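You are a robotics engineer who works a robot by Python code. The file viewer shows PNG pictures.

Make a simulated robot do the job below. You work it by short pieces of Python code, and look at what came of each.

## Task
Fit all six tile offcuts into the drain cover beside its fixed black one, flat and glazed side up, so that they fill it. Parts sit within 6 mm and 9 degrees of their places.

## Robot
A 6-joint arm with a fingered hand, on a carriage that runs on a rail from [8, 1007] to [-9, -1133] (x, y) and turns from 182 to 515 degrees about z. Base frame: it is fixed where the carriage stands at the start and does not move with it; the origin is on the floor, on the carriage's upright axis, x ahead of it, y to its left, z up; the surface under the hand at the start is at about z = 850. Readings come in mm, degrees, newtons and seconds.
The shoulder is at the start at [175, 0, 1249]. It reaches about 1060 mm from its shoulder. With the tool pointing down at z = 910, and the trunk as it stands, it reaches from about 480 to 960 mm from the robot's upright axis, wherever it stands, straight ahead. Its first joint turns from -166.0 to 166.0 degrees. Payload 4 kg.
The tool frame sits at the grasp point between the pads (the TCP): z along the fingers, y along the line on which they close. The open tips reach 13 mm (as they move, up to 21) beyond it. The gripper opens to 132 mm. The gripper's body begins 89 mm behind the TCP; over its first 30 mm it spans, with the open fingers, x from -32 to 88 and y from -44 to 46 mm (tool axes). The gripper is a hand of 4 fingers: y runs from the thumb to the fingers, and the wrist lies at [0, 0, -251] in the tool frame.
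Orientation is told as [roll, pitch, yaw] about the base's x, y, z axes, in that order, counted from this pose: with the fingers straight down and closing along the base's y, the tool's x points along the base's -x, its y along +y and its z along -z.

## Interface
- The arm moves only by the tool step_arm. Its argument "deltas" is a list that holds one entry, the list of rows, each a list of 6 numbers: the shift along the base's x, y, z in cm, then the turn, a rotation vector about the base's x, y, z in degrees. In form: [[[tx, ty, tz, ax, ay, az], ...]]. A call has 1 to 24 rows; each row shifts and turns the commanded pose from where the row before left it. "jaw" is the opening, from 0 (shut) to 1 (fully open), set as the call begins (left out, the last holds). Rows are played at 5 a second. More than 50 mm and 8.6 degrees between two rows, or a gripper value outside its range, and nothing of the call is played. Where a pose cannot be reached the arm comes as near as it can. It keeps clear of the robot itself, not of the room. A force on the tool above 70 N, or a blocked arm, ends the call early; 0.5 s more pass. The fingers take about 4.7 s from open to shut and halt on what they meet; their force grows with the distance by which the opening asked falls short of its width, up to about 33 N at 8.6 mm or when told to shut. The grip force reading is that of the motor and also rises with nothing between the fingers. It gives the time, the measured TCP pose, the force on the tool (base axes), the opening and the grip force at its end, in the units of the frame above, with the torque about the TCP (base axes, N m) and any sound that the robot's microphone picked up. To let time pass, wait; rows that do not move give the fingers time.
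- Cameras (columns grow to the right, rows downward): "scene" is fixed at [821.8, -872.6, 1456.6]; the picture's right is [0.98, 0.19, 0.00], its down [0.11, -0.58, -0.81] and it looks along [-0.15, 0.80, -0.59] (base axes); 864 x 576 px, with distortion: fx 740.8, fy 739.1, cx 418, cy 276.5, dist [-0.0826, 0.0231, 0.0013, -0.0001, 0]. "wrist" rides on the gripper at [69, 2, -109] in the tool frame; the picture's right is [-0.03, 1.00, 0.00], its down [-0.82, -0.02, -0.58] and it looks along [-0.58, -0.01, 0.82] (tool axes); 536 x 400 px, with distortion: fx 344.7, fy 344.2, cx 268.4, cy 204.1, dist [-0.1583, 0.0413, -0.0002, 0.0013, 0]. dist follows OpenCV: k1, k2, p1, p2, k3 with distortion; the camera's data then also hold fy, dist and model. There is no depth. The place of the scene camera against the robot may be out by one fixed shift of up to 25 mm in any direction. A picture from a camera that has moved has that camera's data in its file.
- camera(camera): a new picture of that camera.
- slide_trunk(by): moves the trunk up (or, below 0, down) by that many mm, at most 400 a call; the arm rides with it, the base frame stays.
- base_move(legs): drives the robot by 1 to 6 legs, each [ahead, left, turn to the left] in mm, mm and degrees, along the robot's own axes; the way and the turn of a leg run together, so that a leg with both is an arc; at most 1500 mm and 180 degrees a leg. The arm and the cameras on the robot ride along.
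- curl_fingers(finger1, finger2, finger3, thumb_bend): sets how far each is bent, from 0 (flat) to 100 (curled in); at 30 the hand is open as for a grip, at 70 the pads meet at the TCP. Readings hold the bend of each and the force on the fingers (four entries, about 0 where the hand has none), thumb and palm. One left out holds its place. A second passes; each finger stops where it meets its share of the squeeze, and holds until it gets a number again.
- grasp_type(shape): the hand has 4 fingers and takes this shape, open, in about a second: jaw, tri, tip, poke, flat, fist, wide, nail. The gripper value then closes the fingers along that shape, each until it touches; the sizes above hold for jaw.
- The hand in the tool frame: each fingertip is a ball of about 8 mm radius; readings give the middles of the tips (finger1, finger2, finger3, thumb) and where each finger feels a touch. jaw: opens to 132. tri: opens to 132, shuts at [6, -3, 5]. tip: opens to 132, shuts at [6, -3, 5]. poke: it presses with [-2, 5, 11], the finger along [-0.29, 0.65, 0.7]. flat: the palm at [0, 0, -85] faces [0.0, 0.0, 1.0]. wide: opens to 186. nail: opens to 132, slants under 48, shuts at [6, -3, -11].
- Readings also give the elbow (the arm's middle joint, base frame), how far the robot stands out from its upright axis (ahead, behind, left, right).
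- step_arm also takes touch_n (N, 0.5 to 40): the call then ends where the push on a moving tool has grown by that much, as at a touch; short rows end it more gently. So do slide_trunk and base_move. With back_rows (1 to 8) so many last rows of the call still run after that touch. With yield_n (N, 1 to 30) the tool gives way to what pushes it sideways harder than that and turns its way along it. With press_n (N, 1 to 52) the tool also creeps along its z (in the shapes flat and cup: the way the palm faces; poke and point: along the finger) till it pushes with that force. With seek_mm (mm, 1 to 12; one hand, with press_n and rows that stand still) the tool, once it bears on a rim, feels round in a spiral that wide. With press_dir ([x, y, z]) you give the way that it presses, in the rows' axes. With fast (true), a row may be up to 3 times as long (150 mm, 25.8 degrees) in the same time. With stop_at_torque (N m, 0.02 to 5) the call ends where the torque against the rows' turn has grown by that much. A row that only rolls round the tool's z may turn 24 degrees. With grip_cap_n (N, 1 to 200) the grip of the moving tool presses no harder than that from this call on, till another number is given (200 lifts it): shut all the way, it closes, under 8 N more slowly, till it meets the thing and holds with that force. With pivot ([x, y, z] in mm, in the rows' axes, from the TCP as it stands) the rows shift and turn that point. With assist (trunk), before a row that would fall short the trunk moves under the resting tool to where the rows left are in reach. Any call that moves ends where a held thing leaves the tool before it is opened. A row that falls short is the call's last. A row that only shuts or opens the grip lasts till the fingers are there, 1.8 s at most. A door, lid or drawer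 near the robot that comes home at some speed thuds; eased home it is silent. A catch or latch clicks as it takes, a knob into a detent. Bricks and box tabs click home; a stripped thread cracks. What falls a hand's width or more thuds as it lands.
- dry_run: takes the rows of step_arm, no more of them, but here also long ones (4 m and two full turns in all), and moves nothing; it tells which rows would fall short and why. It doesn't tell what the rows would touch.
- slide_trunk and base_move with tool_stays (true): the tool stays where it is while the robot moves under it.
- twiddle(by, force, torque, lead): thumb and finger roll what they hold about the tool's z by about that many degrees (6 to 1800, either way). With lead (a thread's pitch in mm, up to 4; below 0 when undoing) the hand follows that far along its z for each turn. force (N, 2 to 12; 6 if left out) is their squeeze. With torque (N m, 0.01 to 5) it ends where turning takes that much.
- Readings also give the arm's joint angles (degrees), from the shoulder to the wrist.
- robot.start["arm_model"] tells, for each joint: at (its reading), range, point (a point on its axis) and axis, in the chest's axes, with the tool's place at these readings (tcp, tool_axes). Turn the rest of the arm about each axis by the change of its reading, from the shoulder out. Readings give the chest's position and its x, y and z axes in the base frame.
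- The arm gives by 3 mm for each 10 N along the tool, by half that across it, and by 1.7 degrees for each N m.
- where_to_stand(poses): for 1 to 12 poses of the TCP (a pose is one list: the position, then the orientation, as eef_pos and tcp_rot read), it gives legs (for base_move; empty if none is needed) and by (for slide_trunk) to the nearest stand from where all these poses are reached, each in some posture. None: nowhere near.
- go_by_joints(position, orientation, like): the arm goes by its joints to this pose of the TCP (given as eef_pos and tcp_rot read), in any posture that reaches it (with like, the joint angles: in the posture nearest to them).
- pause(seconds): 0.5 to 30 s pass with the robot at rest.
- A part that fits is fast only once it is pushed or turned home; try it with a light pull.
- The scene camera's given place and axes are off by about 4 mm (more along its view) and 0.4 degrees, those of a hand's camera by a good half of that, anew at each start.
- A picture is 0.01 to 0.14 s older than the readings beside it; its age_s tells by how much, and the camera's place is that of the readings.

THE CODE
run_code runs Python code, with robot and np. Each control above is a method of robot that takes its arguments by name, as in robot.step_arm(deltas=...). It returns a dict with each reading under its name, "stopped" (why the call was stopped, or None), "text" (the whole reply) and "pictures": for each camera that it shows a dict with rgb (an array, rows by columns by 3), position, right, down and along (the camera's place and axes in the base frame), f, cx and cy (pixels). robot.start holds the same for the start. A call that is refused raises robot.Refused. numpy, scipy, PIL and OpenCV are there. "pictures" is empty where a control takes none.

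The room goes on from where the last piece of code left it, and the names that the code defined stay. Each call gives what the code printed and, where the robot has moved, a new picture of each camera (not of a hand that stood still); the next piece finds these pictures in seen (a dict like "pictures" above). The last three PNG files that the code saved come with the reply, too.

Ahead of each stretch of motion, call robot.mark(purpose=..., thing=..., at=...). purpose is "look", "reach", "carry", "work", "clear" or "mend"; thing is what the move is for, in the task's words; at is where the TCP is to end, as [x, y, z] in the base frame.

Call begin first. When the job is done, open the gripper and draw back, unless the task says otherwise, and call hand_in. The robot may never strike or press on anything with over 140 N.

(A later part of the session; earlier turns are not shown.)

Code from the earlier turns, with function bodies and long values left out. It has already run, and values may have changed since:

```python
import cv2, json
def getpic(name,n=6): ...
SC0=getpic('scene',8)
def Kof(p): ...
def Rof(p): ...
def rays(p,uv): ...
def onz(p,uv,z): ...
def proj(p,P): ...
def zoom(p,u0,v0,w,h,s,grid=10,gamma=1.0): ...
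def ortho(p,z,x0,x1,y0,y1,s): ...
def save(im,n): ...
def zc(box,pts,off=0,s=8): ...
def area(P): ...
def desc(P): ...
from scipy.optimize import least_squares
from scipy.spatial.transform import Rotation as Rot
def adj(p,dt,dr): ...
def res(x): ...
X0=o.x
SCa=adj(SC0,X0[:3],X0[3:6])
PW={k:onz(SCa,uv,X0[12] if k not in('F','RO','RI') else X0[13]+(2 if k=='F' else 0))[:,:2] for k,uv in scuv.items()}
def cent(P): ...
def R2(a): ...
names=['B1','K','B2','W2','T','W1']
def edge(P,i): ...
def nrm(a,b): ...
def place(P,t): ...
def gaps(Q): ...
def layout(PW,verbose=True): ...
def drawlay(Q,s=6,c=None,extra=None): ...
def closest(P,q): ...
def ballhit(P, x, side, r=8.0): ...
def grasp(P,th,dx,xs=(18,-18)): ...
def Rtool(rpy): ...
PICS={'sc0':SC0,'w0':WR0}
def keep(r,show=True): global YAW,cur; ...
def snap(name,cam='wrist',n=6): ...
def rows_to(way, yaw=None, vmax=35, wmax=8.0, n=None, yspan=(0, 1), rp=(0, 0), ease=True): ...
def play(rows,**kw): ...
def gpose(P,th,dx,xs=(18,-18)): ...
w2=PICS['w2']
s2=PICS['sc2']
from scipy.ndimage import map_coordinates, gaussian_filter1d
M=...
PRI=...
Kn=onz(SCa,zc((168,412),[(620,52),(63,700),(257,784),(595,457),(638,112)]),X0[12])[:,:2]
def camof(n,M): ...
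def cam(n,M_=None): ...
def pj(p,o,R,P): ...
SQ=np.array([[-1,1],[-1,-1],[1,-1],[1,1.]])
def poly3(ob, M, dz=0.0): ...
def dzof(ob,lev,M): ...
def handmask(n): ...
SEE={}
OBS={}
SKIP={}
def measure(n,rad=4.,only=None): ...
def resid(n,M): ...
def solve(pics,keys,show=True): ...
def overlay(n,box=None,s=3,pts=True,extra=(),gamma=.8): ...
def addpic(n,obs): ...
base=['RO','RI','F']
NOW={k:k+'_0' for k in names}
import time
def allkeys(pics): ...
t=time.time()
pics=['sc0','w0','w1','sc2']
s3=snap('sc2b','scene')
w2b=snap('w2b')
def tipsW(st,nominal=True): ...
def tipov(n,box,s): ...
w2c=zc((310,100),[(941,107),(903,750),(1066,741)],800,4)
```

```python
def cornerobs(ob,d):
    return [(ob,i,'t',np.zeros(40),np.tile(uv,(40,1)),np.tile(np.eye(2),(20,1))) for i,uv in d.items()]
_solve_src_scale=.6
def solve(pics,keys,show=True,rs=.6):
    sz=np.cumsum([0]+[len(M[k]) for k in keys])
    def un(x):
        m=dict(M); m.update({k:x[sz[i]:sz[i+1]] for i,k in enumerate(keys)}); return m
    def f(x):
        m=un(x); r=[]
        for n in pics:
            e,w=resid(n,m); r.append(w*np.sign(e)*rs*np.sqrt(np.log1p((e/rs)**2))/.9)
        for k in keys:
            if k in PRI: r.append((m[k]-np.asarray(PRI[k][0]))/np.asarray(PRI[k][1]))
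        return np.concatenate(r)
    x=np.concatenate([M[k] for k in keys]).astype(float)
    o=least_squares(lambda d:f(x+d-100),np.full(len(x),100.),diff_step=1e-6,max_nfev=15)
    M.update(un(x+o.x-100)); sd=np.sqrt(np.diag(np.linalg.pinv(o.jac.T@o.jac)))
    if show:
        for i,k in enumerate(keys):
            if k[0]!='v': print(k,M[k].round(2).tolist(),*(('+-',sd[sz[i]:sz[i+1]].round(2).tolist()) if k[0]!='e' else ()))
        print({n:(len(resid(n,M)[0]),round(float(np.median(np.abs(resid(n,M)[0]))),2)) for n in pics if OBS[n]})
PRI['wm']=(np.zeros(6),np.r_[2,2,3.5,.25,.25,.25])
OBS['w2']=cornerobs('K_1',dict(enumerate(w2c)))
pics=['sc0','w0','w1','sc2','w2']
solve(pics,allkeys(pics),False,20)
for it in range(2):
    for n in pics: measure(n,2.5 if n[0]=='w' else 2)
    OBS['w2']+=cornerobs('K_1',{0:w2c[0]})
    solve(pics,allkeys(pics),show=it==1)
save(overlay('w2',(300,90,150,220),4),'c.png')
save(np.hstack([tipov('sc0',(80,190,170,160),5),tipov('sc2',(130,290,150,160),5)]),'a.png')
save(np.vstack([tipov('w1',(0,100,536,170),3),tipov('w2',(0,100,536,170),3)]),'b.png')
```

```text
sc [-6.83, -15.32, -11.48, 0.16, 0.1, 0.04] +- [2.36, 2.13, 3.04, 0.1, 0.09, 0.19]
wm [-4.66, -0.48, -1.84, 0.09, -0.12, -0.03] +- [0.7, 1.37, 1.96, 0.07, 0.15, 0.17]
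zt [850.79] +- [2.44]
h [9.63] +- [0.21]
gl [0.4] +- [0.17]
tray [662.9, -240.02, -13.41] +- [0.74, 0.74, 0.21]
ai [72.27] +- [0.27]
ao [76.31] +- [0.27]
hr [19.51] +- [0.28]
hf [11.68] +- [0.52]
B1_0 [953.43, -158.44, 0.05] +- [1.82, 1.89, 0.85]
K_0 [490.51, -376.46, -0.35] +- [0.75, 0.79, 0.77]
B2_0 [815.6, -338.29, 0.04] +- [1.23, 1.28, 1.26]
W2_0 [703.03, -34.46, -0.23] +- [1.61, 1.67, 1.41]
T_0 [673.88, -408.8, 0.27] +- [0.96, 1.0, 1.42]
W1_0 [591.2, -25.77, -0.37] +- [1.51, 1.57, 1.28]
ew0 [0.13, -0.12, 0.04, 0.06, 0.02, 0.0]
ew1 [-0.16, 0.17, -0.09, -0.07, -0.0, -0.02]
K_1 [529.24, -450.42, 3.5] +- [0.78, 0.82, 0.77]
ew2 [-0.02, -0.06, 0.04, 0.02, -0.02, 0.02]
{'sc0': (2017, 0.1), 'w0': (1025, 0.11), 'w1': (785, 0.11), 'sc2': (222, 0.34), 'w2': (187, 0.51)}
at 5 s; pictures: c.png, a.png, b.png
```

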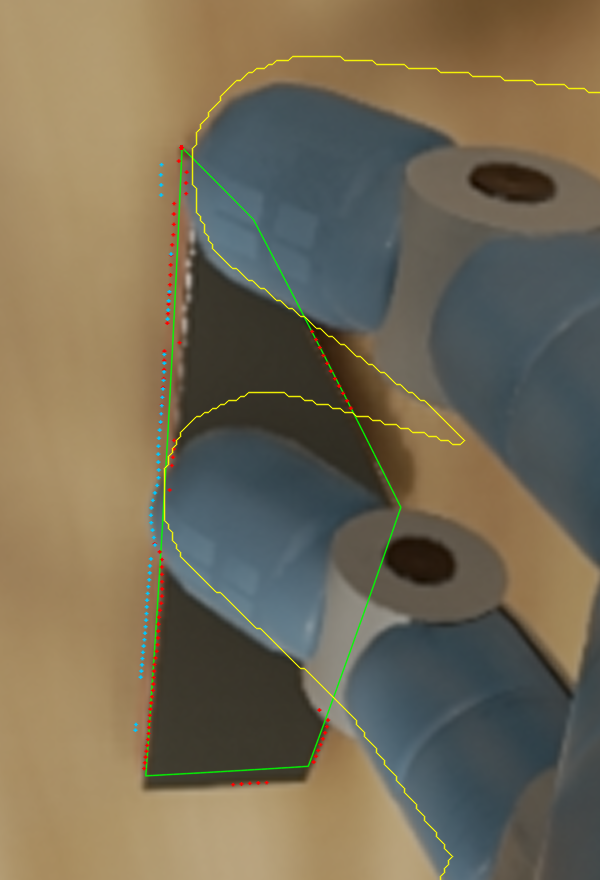

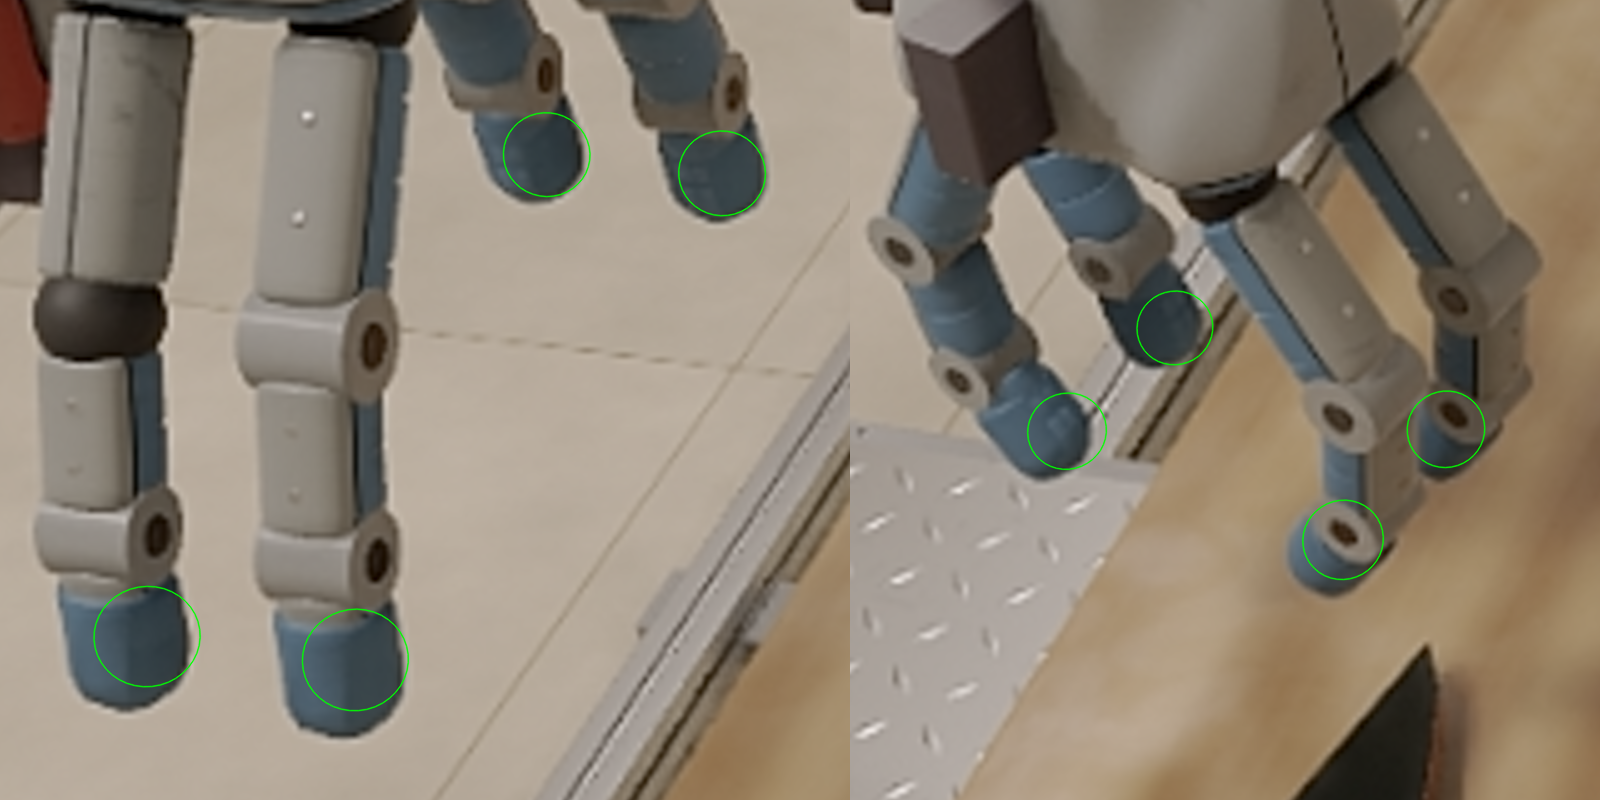

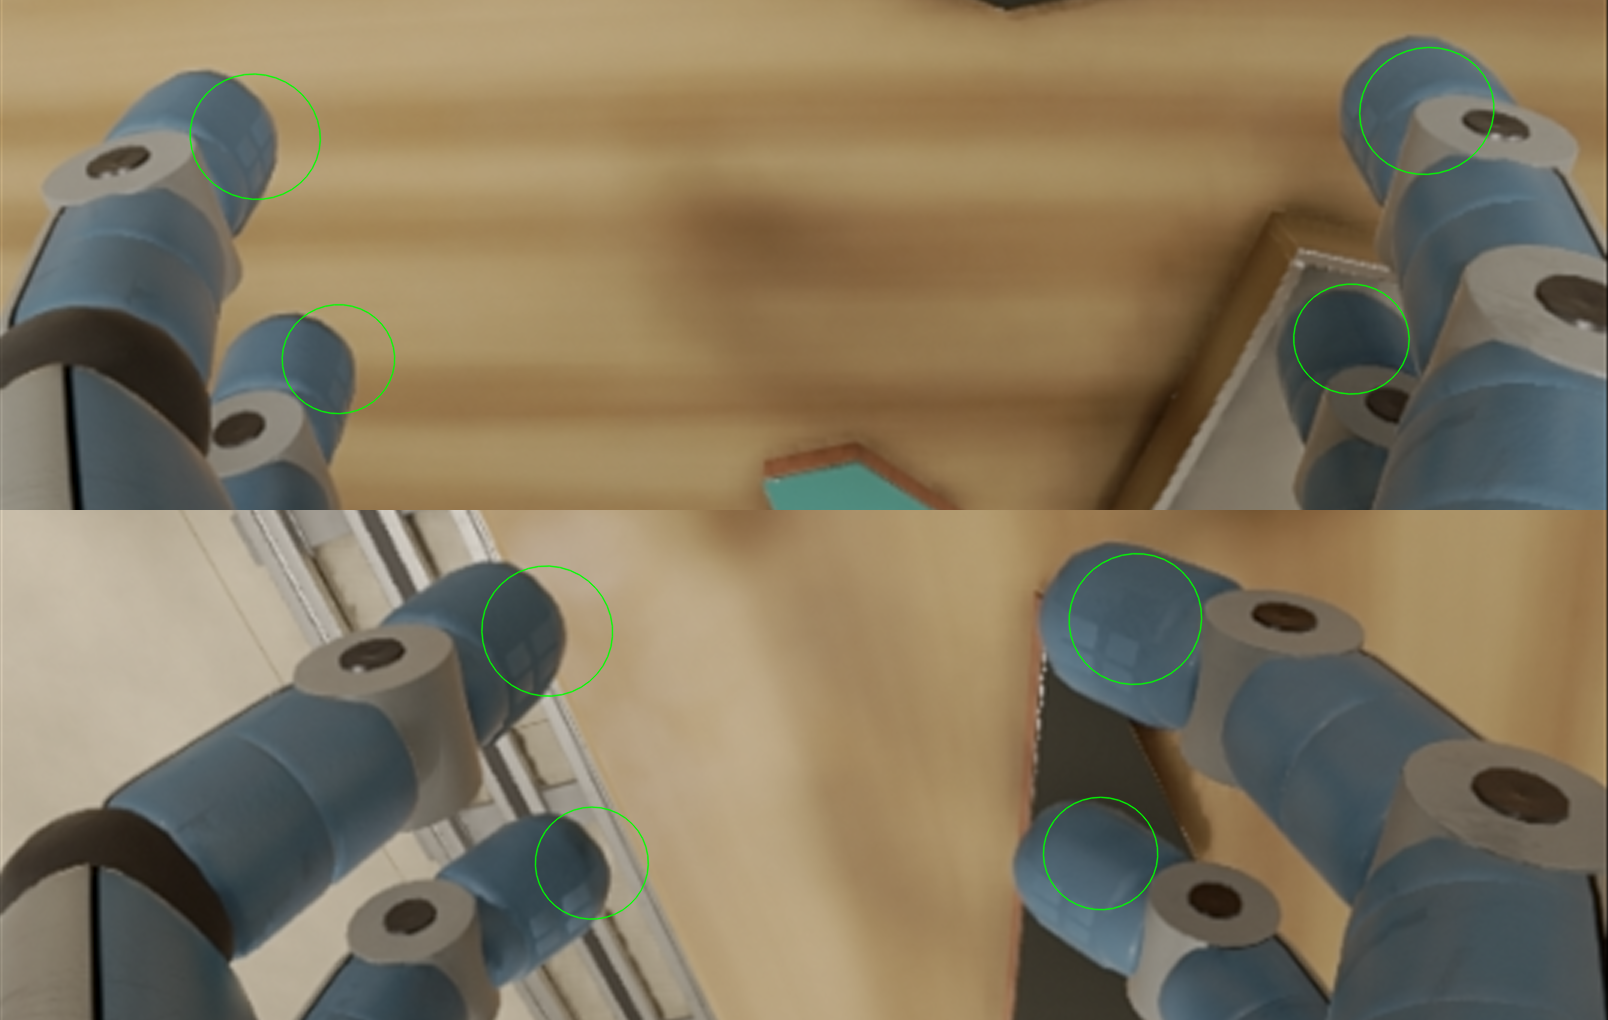

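```python
for n in('w0','w1','w2','w2b'): print(n,PICS[n]['position'],PICS[n]['right'],PICS[n]['down'],PICS[n]['along'],PICS[n]['age_s'])
import copy
PRI['wm']=(np.r_[-.4,-.7,.3,0,0,0],np.r_[.8,.9,1.2,.25,.25,.25])
for n in('w0','w1','w2'): PRI['e'+n]=(np.zeros(6),np.r_[.5,.5,.5,.1,.1,.1]); M['e'+n]=np.zeros(6)
p3=['sc0','w0','w1','sc2']
solve(p3,allkeys(p3),False,3); solve(p3,allkeys(p3),True)
MA=copy.deepcopy(M)
OBS['w2']=cornerobs('K_1',dict(enumerate(w2c)))
print('--- free K'); M['K_1']=np.r_[M['K_1'],866,0,0]
solve(['sc2','w2'],['K_1'],True,5)
measure('w2',2.5); OBS['w2']+=cornerobs('K_1',{1:w2c[1],2:w2c[2]}); solve(['sc2','w2'],['K_1'],True,1)
save(np.hstack([overlay('w2',(300,90,150,220),4),zoom(w2,300,90,150,220,4,0,.6)]),'c.png')
save(np.hstack([zoom(SC0,160,360,100,110,8,0,.7),zoom(s2,168,412,100,110,8,0,.7)]),'a.png')
```

```text
w0 [ 439.4 -412.1 1193. ] [2.520e-02 9.997e-01 1.000e-04] [ 0.8154 -0.0207  0.5785] [ 0.5783 -0.0144 -0.8156] 0.032
w1 [ 438.6 -411.2 1082.7] [ 2.650e-02  9.997e-01 -8.000e-04] [ 0.8162 -0.0212  0.5774] [ 0.5772 -0.0159 -0.8164] 0.045
w2 [ 515.3 -306.6 1023.4] [ 0.9599 -0.28   -0.0035] [-0.2263 -0.783   0.5794] [-0.165  -0.5555 -0.815 ] 0.014
w2b [ 515.3 -306.6 1023.4] [ 0.9599 -0.28   -0.0035] [-0.2263 -0.783   0.5794] [-0.165  -0.5555 -0.815 ] 0.014
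sc [-8.45, -8.8, -10.1, 0.01, -0.12, -0.01] +- [3.0, 2.81, 2.58, 0.1, 0.1, 0.2]
wm [-0.36, -0.62, 0.27, -0.01, 0.06, -0.05] +- [0.8, 0.89, 1.17, 0.1, 0.18, 0.17]
zt [850.12] +- [1.73]
h [9.71] +- [0.22]
gl [0.45] +- [0.17]
tray [664.03, -234.92, -13.36] +- [1.66, 1.62, 0.22]
ai [72.14] +- [0.36]
ao [76.21] +- [0.37]
hr [19.39] +- [0.28]
hf [11.62] +- [0.54]
B1_0 [954.86, -152.7, 0.03] +- [2.94, 2.69, 0.85]
K_0 [491.85, -371.61, -0.19] +- [1.34, 1.37, 0.77]
B2_0 [816.69, -332.67, 0.1] +- [2.25, 1.95, 1.26]
W2_0 [704.5, -30.12, -0.06] +- [2.31, 2.56, 1.42]
T_0 [674.86, -403.39, 0.27] +- [1.74, 1.62, 1.43]
W1_0 [592.94, -21.94, -0.18] +- [2.09, 2.43, 1.29]
ew0 [0.11, -0.16, 0.06, 0.09, 0.01, 0.02]
ew1 [-0.1, 0.18, -0.07, -0.09, 0.0, -0.03]
K_1 [530.0, -445.64, 2.24] +- [1.38, 1.43, 0.79]
{'sc0': (2017, 0.09), 'w0': (1025, 0.1), 'w1': (785, 0.09), 'sc2': (222, 0.11)}
--- free K
K_1 [532.74, -449.5, 3.33, 865.22, -0.86, -0.24] +- [0.06, 0.09, 0.06, 0.12, 0.12, 0.38]
{'sc2': (222, 0.29), 'w2': (120, 0.27)}
K_1 [532.7, -449.24, 3.58, 864.86, -1.41, -0.02] +- [0.06, 0.12, 0.09, 0.14, 0.19, 0.38]
{'sc2': (222, 0.28), 'w2': (183, 0.56)}
at 5 s; pictures: c.png, a.png
```

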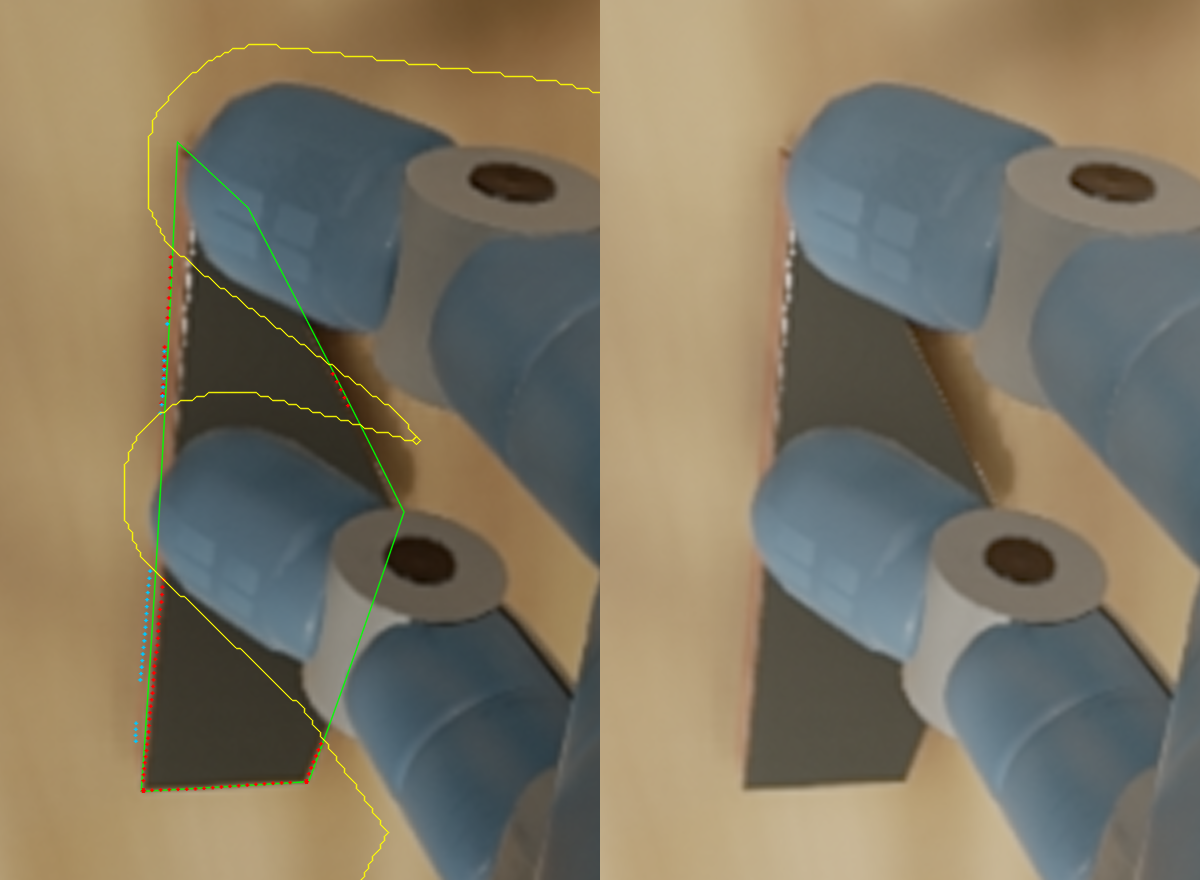

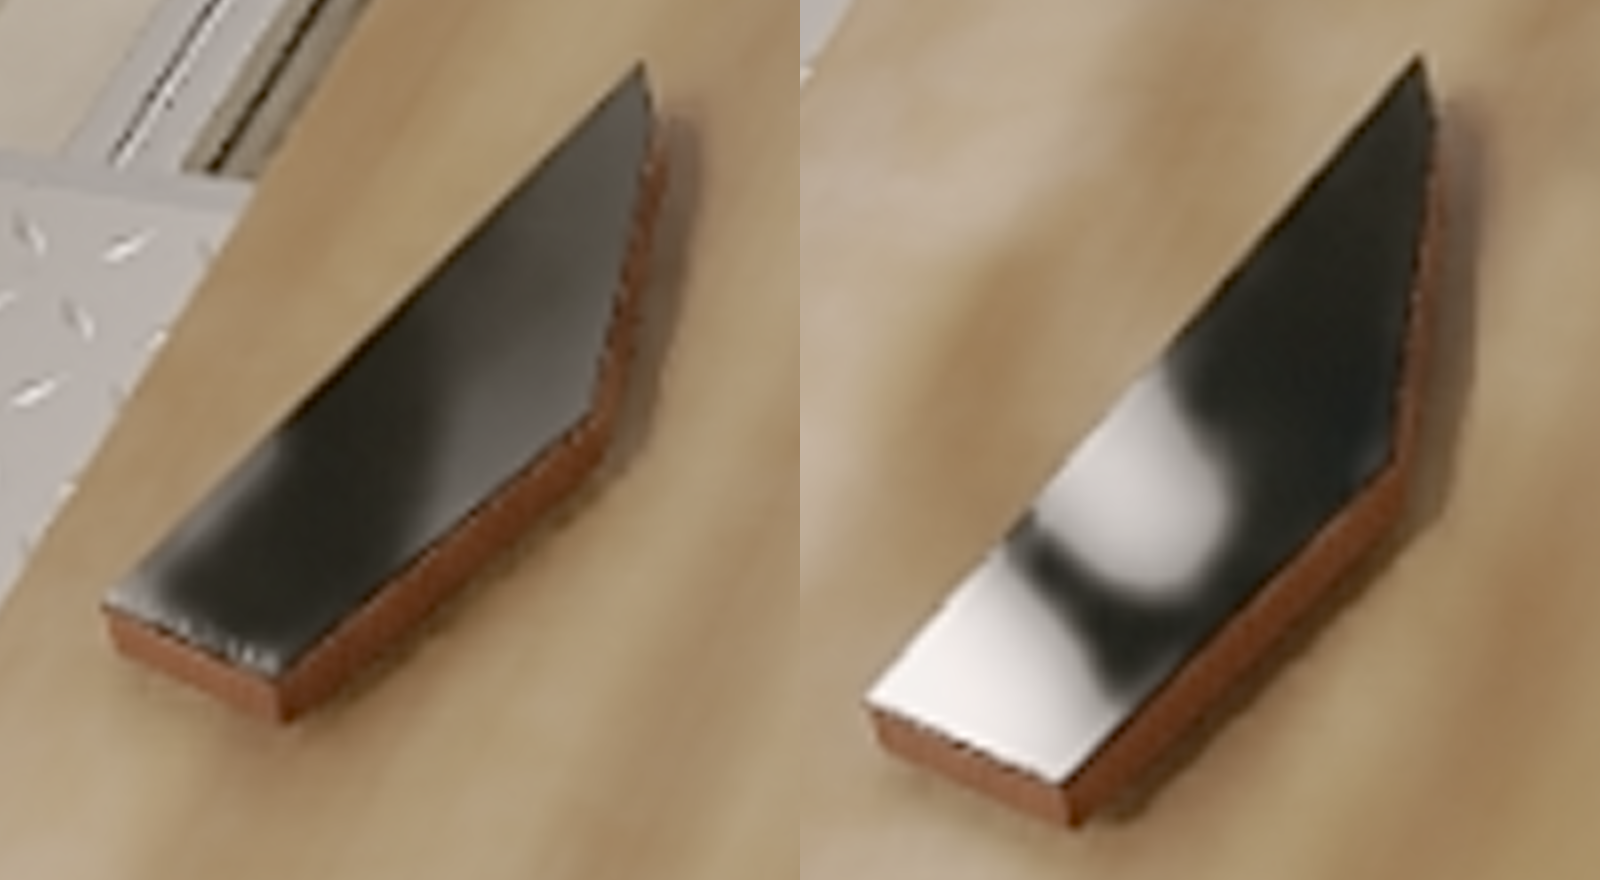

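```python
def cornerobs(ob,d,lev='t',n=10):
    return [(ob,i,lev,np.zeros(2*n),np.tile(uv,(2*n,1)),np.tile(np.eye(2),(n,1))) for i,uv in d.items()]
CO=cornerobs('K_1',{1:w2c[1],2:w2c[2]})+cornerobs('K_1',{0:w2c[0]},'b')
OBS['w2']=CO
solve(['sc2','w2'],['K_1'],True,5)
measure('w2',2.5); OBS['w2']+=CO; solve(['sc2','w2'],['K_1'],True,1)
im1=overlay('w2',(300,90,150,220),4)
print('--- on table, all free')
M['K_1']=M['K_1'][:3]
solve(pics,allkeys(pics),False,10); solve(pics,allkeys(pics),True,1)
save(np.hstack([im1,overlay('w2',(300,90,150,220),4)]),'c.png')
save(np.hstack([tipov('sc0',(80,190,170,160),5),tipov('sc2',(130,290,150,160),5)]),'a.png')
r=robot.camera(camera='scene'); print(r['text'], r['pictures']['scene']['age_s'])
```

```text
K_1 [533.12, -449.89, 2.71, 866.05, 0.04, -0.54] +- [0.09, 0.14, 0.11, 0.18, 0.23, 0.43]
{'sc2': (222, 0.32), 'w2': (60, 0.55)}
K_1 [533.35, -449.73, 2.7, 866.16, 0.34, -0.0] +- [0.06, 0.13, 0.09, 0.14, 0.2, 0.42]
{'sc2': (222, 0.4), 'w2': (170, 0.37)}
--- on table, all free
sc [-10.62, -11.1, -13.45, 0.06, 0.04, -0.07] +- [2.5, 2.36, 2.37, 0.09, 0.09, 0.2]
wm [-2.9, -1.17, -0.28, -0.03, -0.38, -0.04] +- [0.59, 0.7, 0.96, 0.09, 0.15, 0.17]
zt [852.49] +- [1.48]
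h [9.73] +- [0.21]
gl [0.45] +- [0.16]
tray [662.22, -241.77, -13.48] +- [0.93, 0.95, 0.21]
ai [71.68] +- [0.31]
ao [75.65] +- [0.32]
hr [19.15] +- [0.27]
hf [11.04] +- [0.5]
B1_0 [950.6, -161.68, -0.14] +- [2.14, 2.03, 0.85]
K_0 [491.06, -376.83, -0.24] +- [0.84, 0.89, 0.78]
B2_0 [813.55, -339.54, 0.02] +- [1.5, 1.38, 1.26]
W2_0 [702.59, -38.82, -0.31] +- [1.72, 1.88, 1.42]
T_0 [672.87, -409.09, 0.18] +- [1.13, 1.11, 1.43]
W1_0 [591.82, -30.12, -0.44] +- [1.57, 1.78, 1.29]
ew0 [0.05, -0.1, 0.21, 0.05, 0.02, 0.0]
ew1 [-0.61, 0.59, -0.36, -0.16, -0.01, -0.05]
K_1 [528.99, -450.75, 2.43] +- [0.88, 0.93, 0.78]
ew2 [-0.42, -0.63, 0.05, 0.1, -0.07, 0.04]
{'sc0': (2017, 0.1), 'w0': (1025, 0.11), 'w1': (785, 0.1), 'sc2': (222, 0.14), 'w2': (170, 0.15)}
taken 0.103
at 5 s; pictures: c.png, a.png
```

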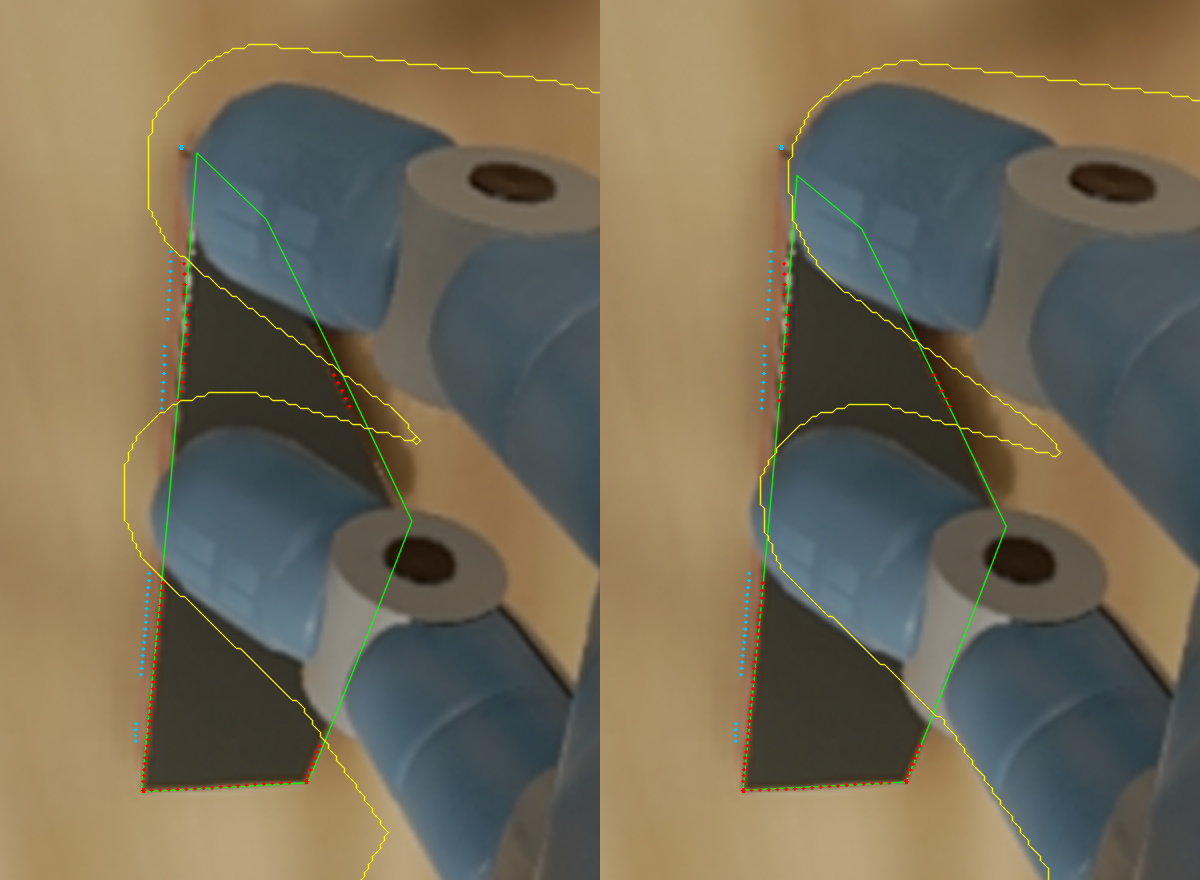

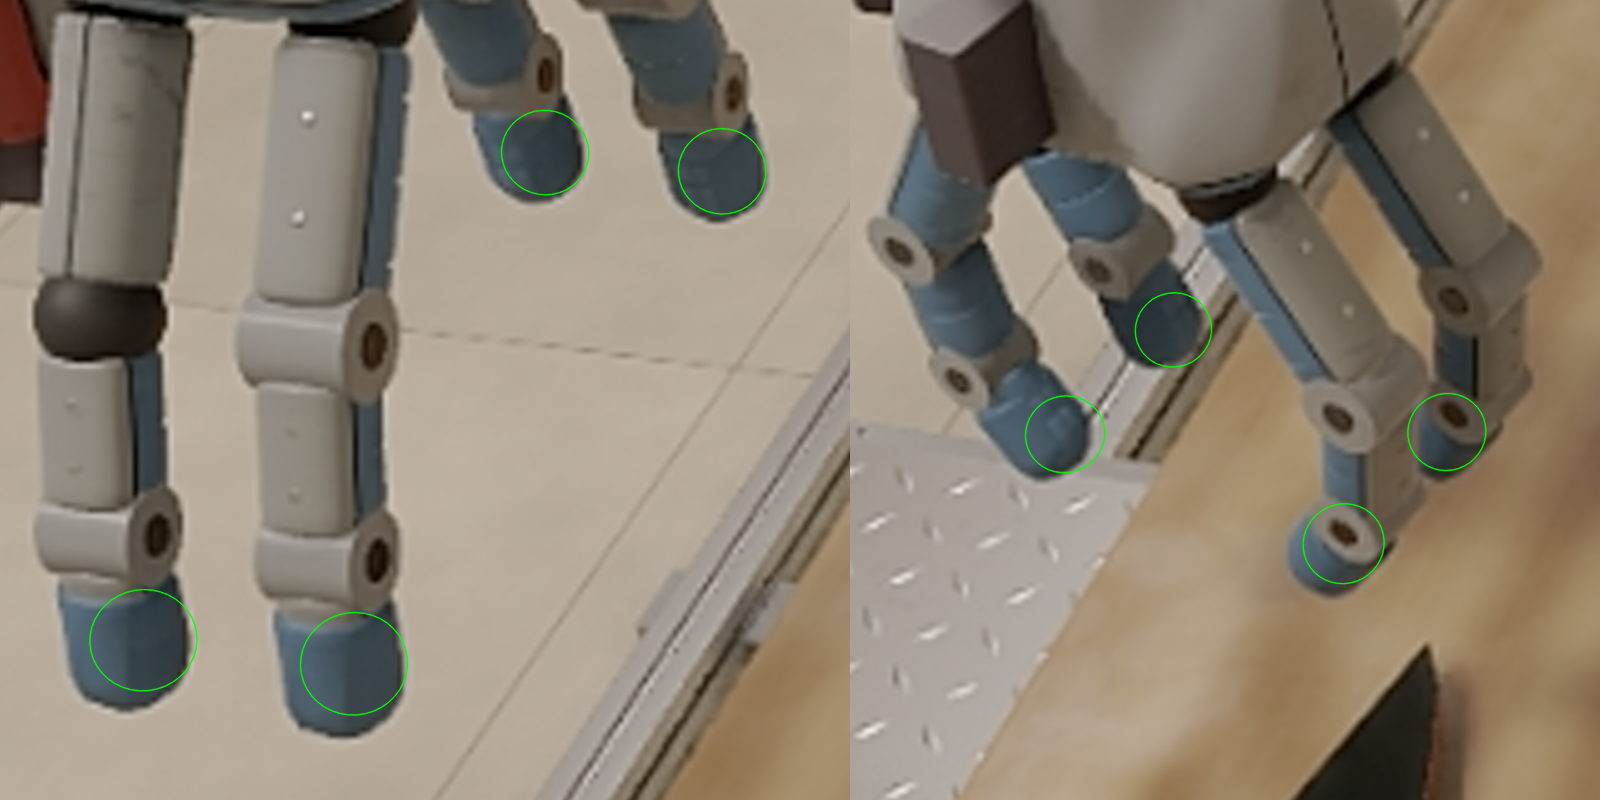

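```python
M.update(copy.deepcopy(MA))
keep(robot.pause(seconds=0.7)); s3=snap('sc3','scene'); w3=snap('w3')
print(w3['position'],w3['right'],w3['along'],w3['age_s'],s3['age_s'])
save(np.hstack([zoom(s2,130,380,200,196,4),zoom(s3,130,380,200,196,4)]),'a.png')
```

```text
{'clock': 6.0, 'stopped': None, 'eef_pos': [495.6, -372.6, 913.6], 'tcp_rot': [-0.2, -0.1, -104.8], 'wrist_force': [-0.6, -0.2, 0.4], 'width': 55.3, 'finger_force': 0.1, 'bend': [53.0, 53.0, 53.0, 53.0], 'finger forces': [0.0, 0.0, 0.0, 0.1, 0.1, 0.0], 'fingertips': [[18.5, 35.9, 5.7], [-18.0, 36.4, 5.0], [-17.7, -35.9, 5.1], [18.8, -36.4, 4.8]], 'joint angles': [57.4, 29.5, 0.0, 124.9, -0.3, 25.7, -42.4]}
   extra {'mean force': [-0.06, -0.2, -0.12]}
[ 515.2 -306.7 1023.5] [ 0.9604 -0.2784 -0.0032] [-0.1638 -0.5558 -0.8151] 0.015 0.071
at 6 s; pictures: scene, wrist, a.png
```

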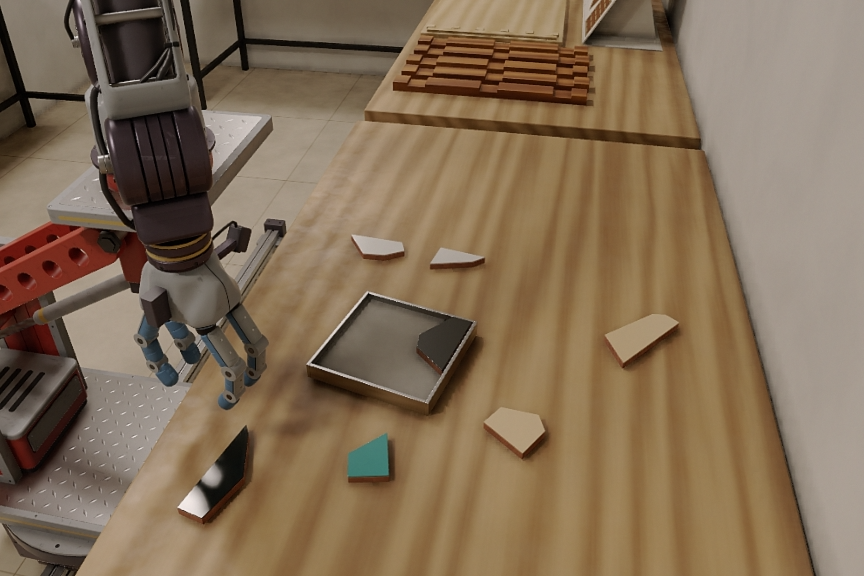

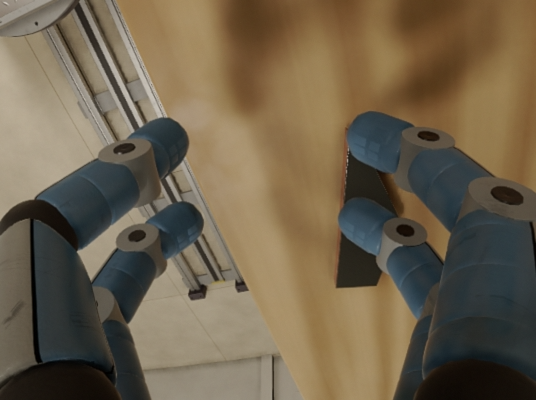

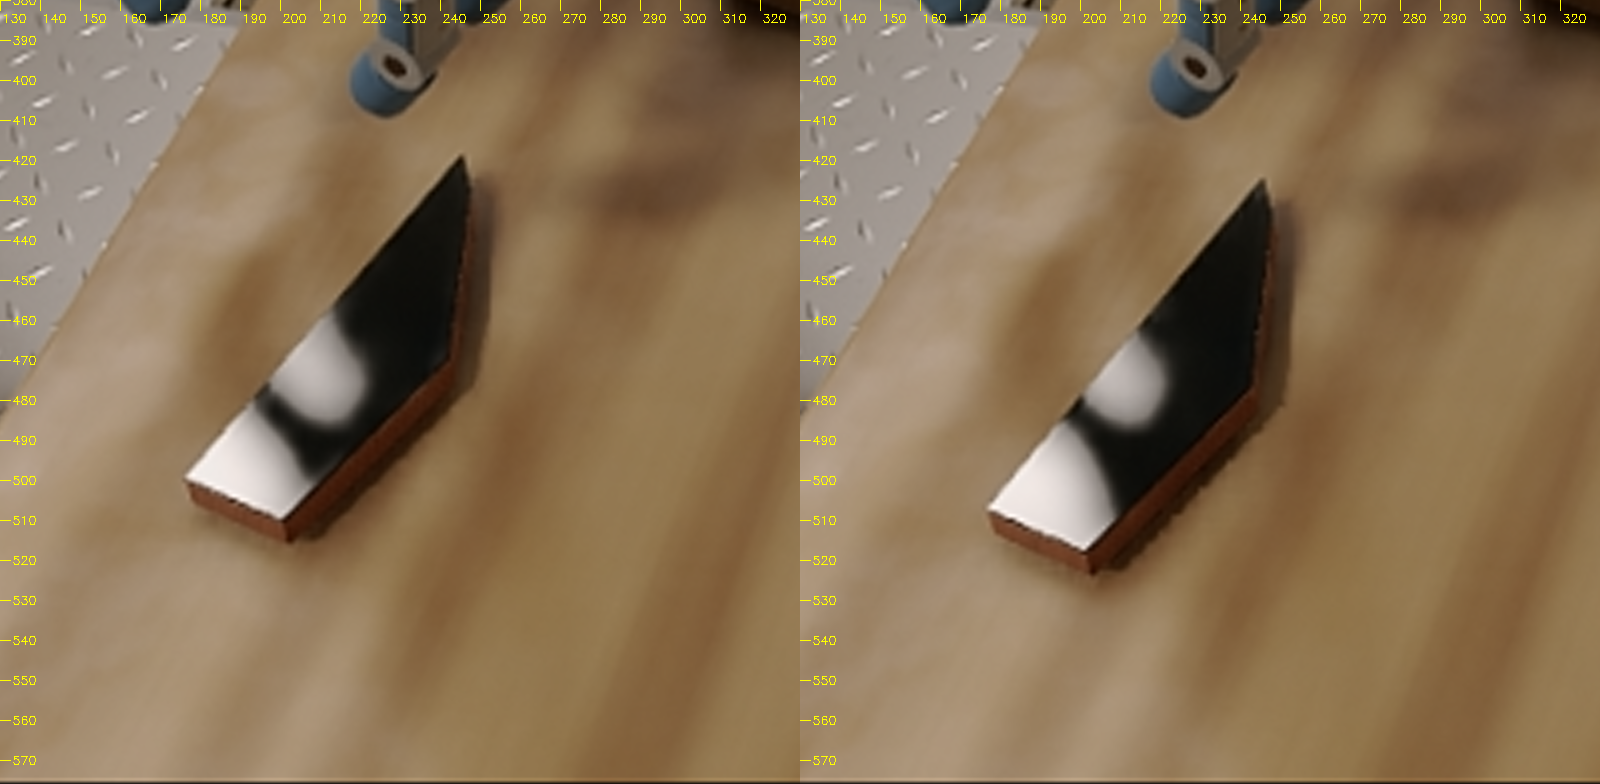

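```python
M['K_2']=M['K_1'][:3]+[4.5,-9,.2]; NOW['K']='K_2'
addpic('sc3',['K_2']); addpic('w3',['K_2'])
for it in range(2): measure('sc3',3); solve(['sc3'],['K_2'],it==1,2)
pics=['sc0','w0','w1','sc3','w3']
OBS['w3']=cornerobs('K_2',{1:w2c[1]+[.3,.5],2:w2c[2]+[.3,.5]}); print(resid('w3',M)[0][[0,1,20,21]])
solve(pics,allkeys(pics),False,5)
for it in range(2):
    for n in pics: measure(n,2.5 if n[0]=='w' else 2)
    solve(pics,allkeys(pics),it==1)
def P2(ob): return poly3(ob,M)[:,:2]
gp,g=gpose(P2('K_2'),-105+M['K_2'][2],0); print(gp,g)
robot.mark(purpose='reach',thing='black tile offcut',at=[float(gp[0]),float(gp[1]),865.])
play(rows_to([[gp[0],gp[1],888]],g['th'],vmax=25)); snap('w4'); snap('sc4','scene')
addpic('w4',['K_2']); measure('w4',5); save(overlay('w4'),'a.png')
```

```text
K_2 [533.91, -453.79, 2.69] +- [0.09, 0.17, 0.16]
{'sc3': (223, 0.21)}
[-0.86305053 -3.42047483 -1.11055602 -3.25205812]
sc [-11.33, -7.3, -10.34, -0.03, -0.17, -0.06] +- [2.45, 2.35, 2.41, 0.1, 0.1, 0.2]
wm [-0.78, -0.85, 0.11, -0.02, 0.02, -0.07] +- [0.59, 0.69, 0.96, 0.1, 0.15, 0.17]
zt [851.96] +- [1.44]
h [9.69] +- [0.22]
gl [0.42] +- [0.17]
tray [662.87, -236.63, -13.39] +- [0.83, 0.86, 0.22]
ai [71.77] +- [0.3]
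ao [75.81] +- [0.31]
hr [19.27] +- [0.29]
hf [11.64] +- [0.68]
B1_0 [952.52, -154.82, -0.03] +- [2.02, 1.97, 0.85]
K_0 [491.45, -372.6, -0.2] +- [0.8, 0.85, 0.77]
B2_0 [814.76, -333.92, 0.08] +- [1.39, 1.33, 1.26]
W2_0 [703.38, -33.01, -0.02] +- [1.67, 1.79, 1.42]
T_0 [673.53, -404.23, 0.24] +- [1.03, 1.07, 1.43]
W1_0 [592.35, -24.93, -0.19] +- [1.54, 1.69, 1.29]
ew0 [0.12, -0.15, 0.04, 0.06, -0.0, 0.03]
ew1 [-0.22, 0.46, -0.39, -0.13, 0.0, -0.0]
K_2 [533.15, -454.52, 2.54] +- [0.82, 0.92, 0.78]
ew3 [-0.01, -0.06, 0.05, 0.01, 0.0, -0.01]
{'sc0': (2011, 0.09), 'w0': (944, 0.11), 'w1': (716, 0.09), 'sc3': (223, 0.2), 'w3': (122, 0.15)}
[ 534.63086743 -454.67970857] {'th': np.float64(-102.46005447934213), 'dx': 0, 'dy': np.float64(1.4598913009917327), 'skew': np.float64(-0.0177818434951309), 'w': [np.float64(33.129676424586904), np.float64(32.30073744845902)], 'sl': [np.float64(8.303388368284478), np.float64(-0.6879163036127511), np.float64(-27.88076117612836), np.float64(-0.6879163036127511)], 'e': [2, 0, 3, 0], 'm': [np.float64(25.30755879711061), np.float64(30.262993163869634), np.float64(6.8573325971586065), np.float64(49.83352825817114)]}
{'clock': 7.5, 'stopped': None, 'eef_pos': [535.5, -454.3, 888.9], 'tcp_rot': [-0.2, 0.2, -102.6], 'wrist_force': [0.5, -0.5, -0.1], 'width': 55.3, 'finger_force': 0.1, 'bend': [53.0, 53.0, 53.0, 53.0], 'finger forces': [0.0, 0.0, 0.0, 0.0, 0.0, 0.0], 'fingertips': [[18.5, 35.9, 5.7], [-18.0, 36.4, 5.0], [-17.7, -35.9, 5.1], [18.8, -36.4, 4.8]], 'joint angles': [58.6, 39.6, 0.0, 108.8, 0.0, 31.8, -46.1]}
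   extra {"joints allow a turn about the tool's z of": [220.0, -120.0]}
at 7 s; pictures: scene, wrist, a.png
```

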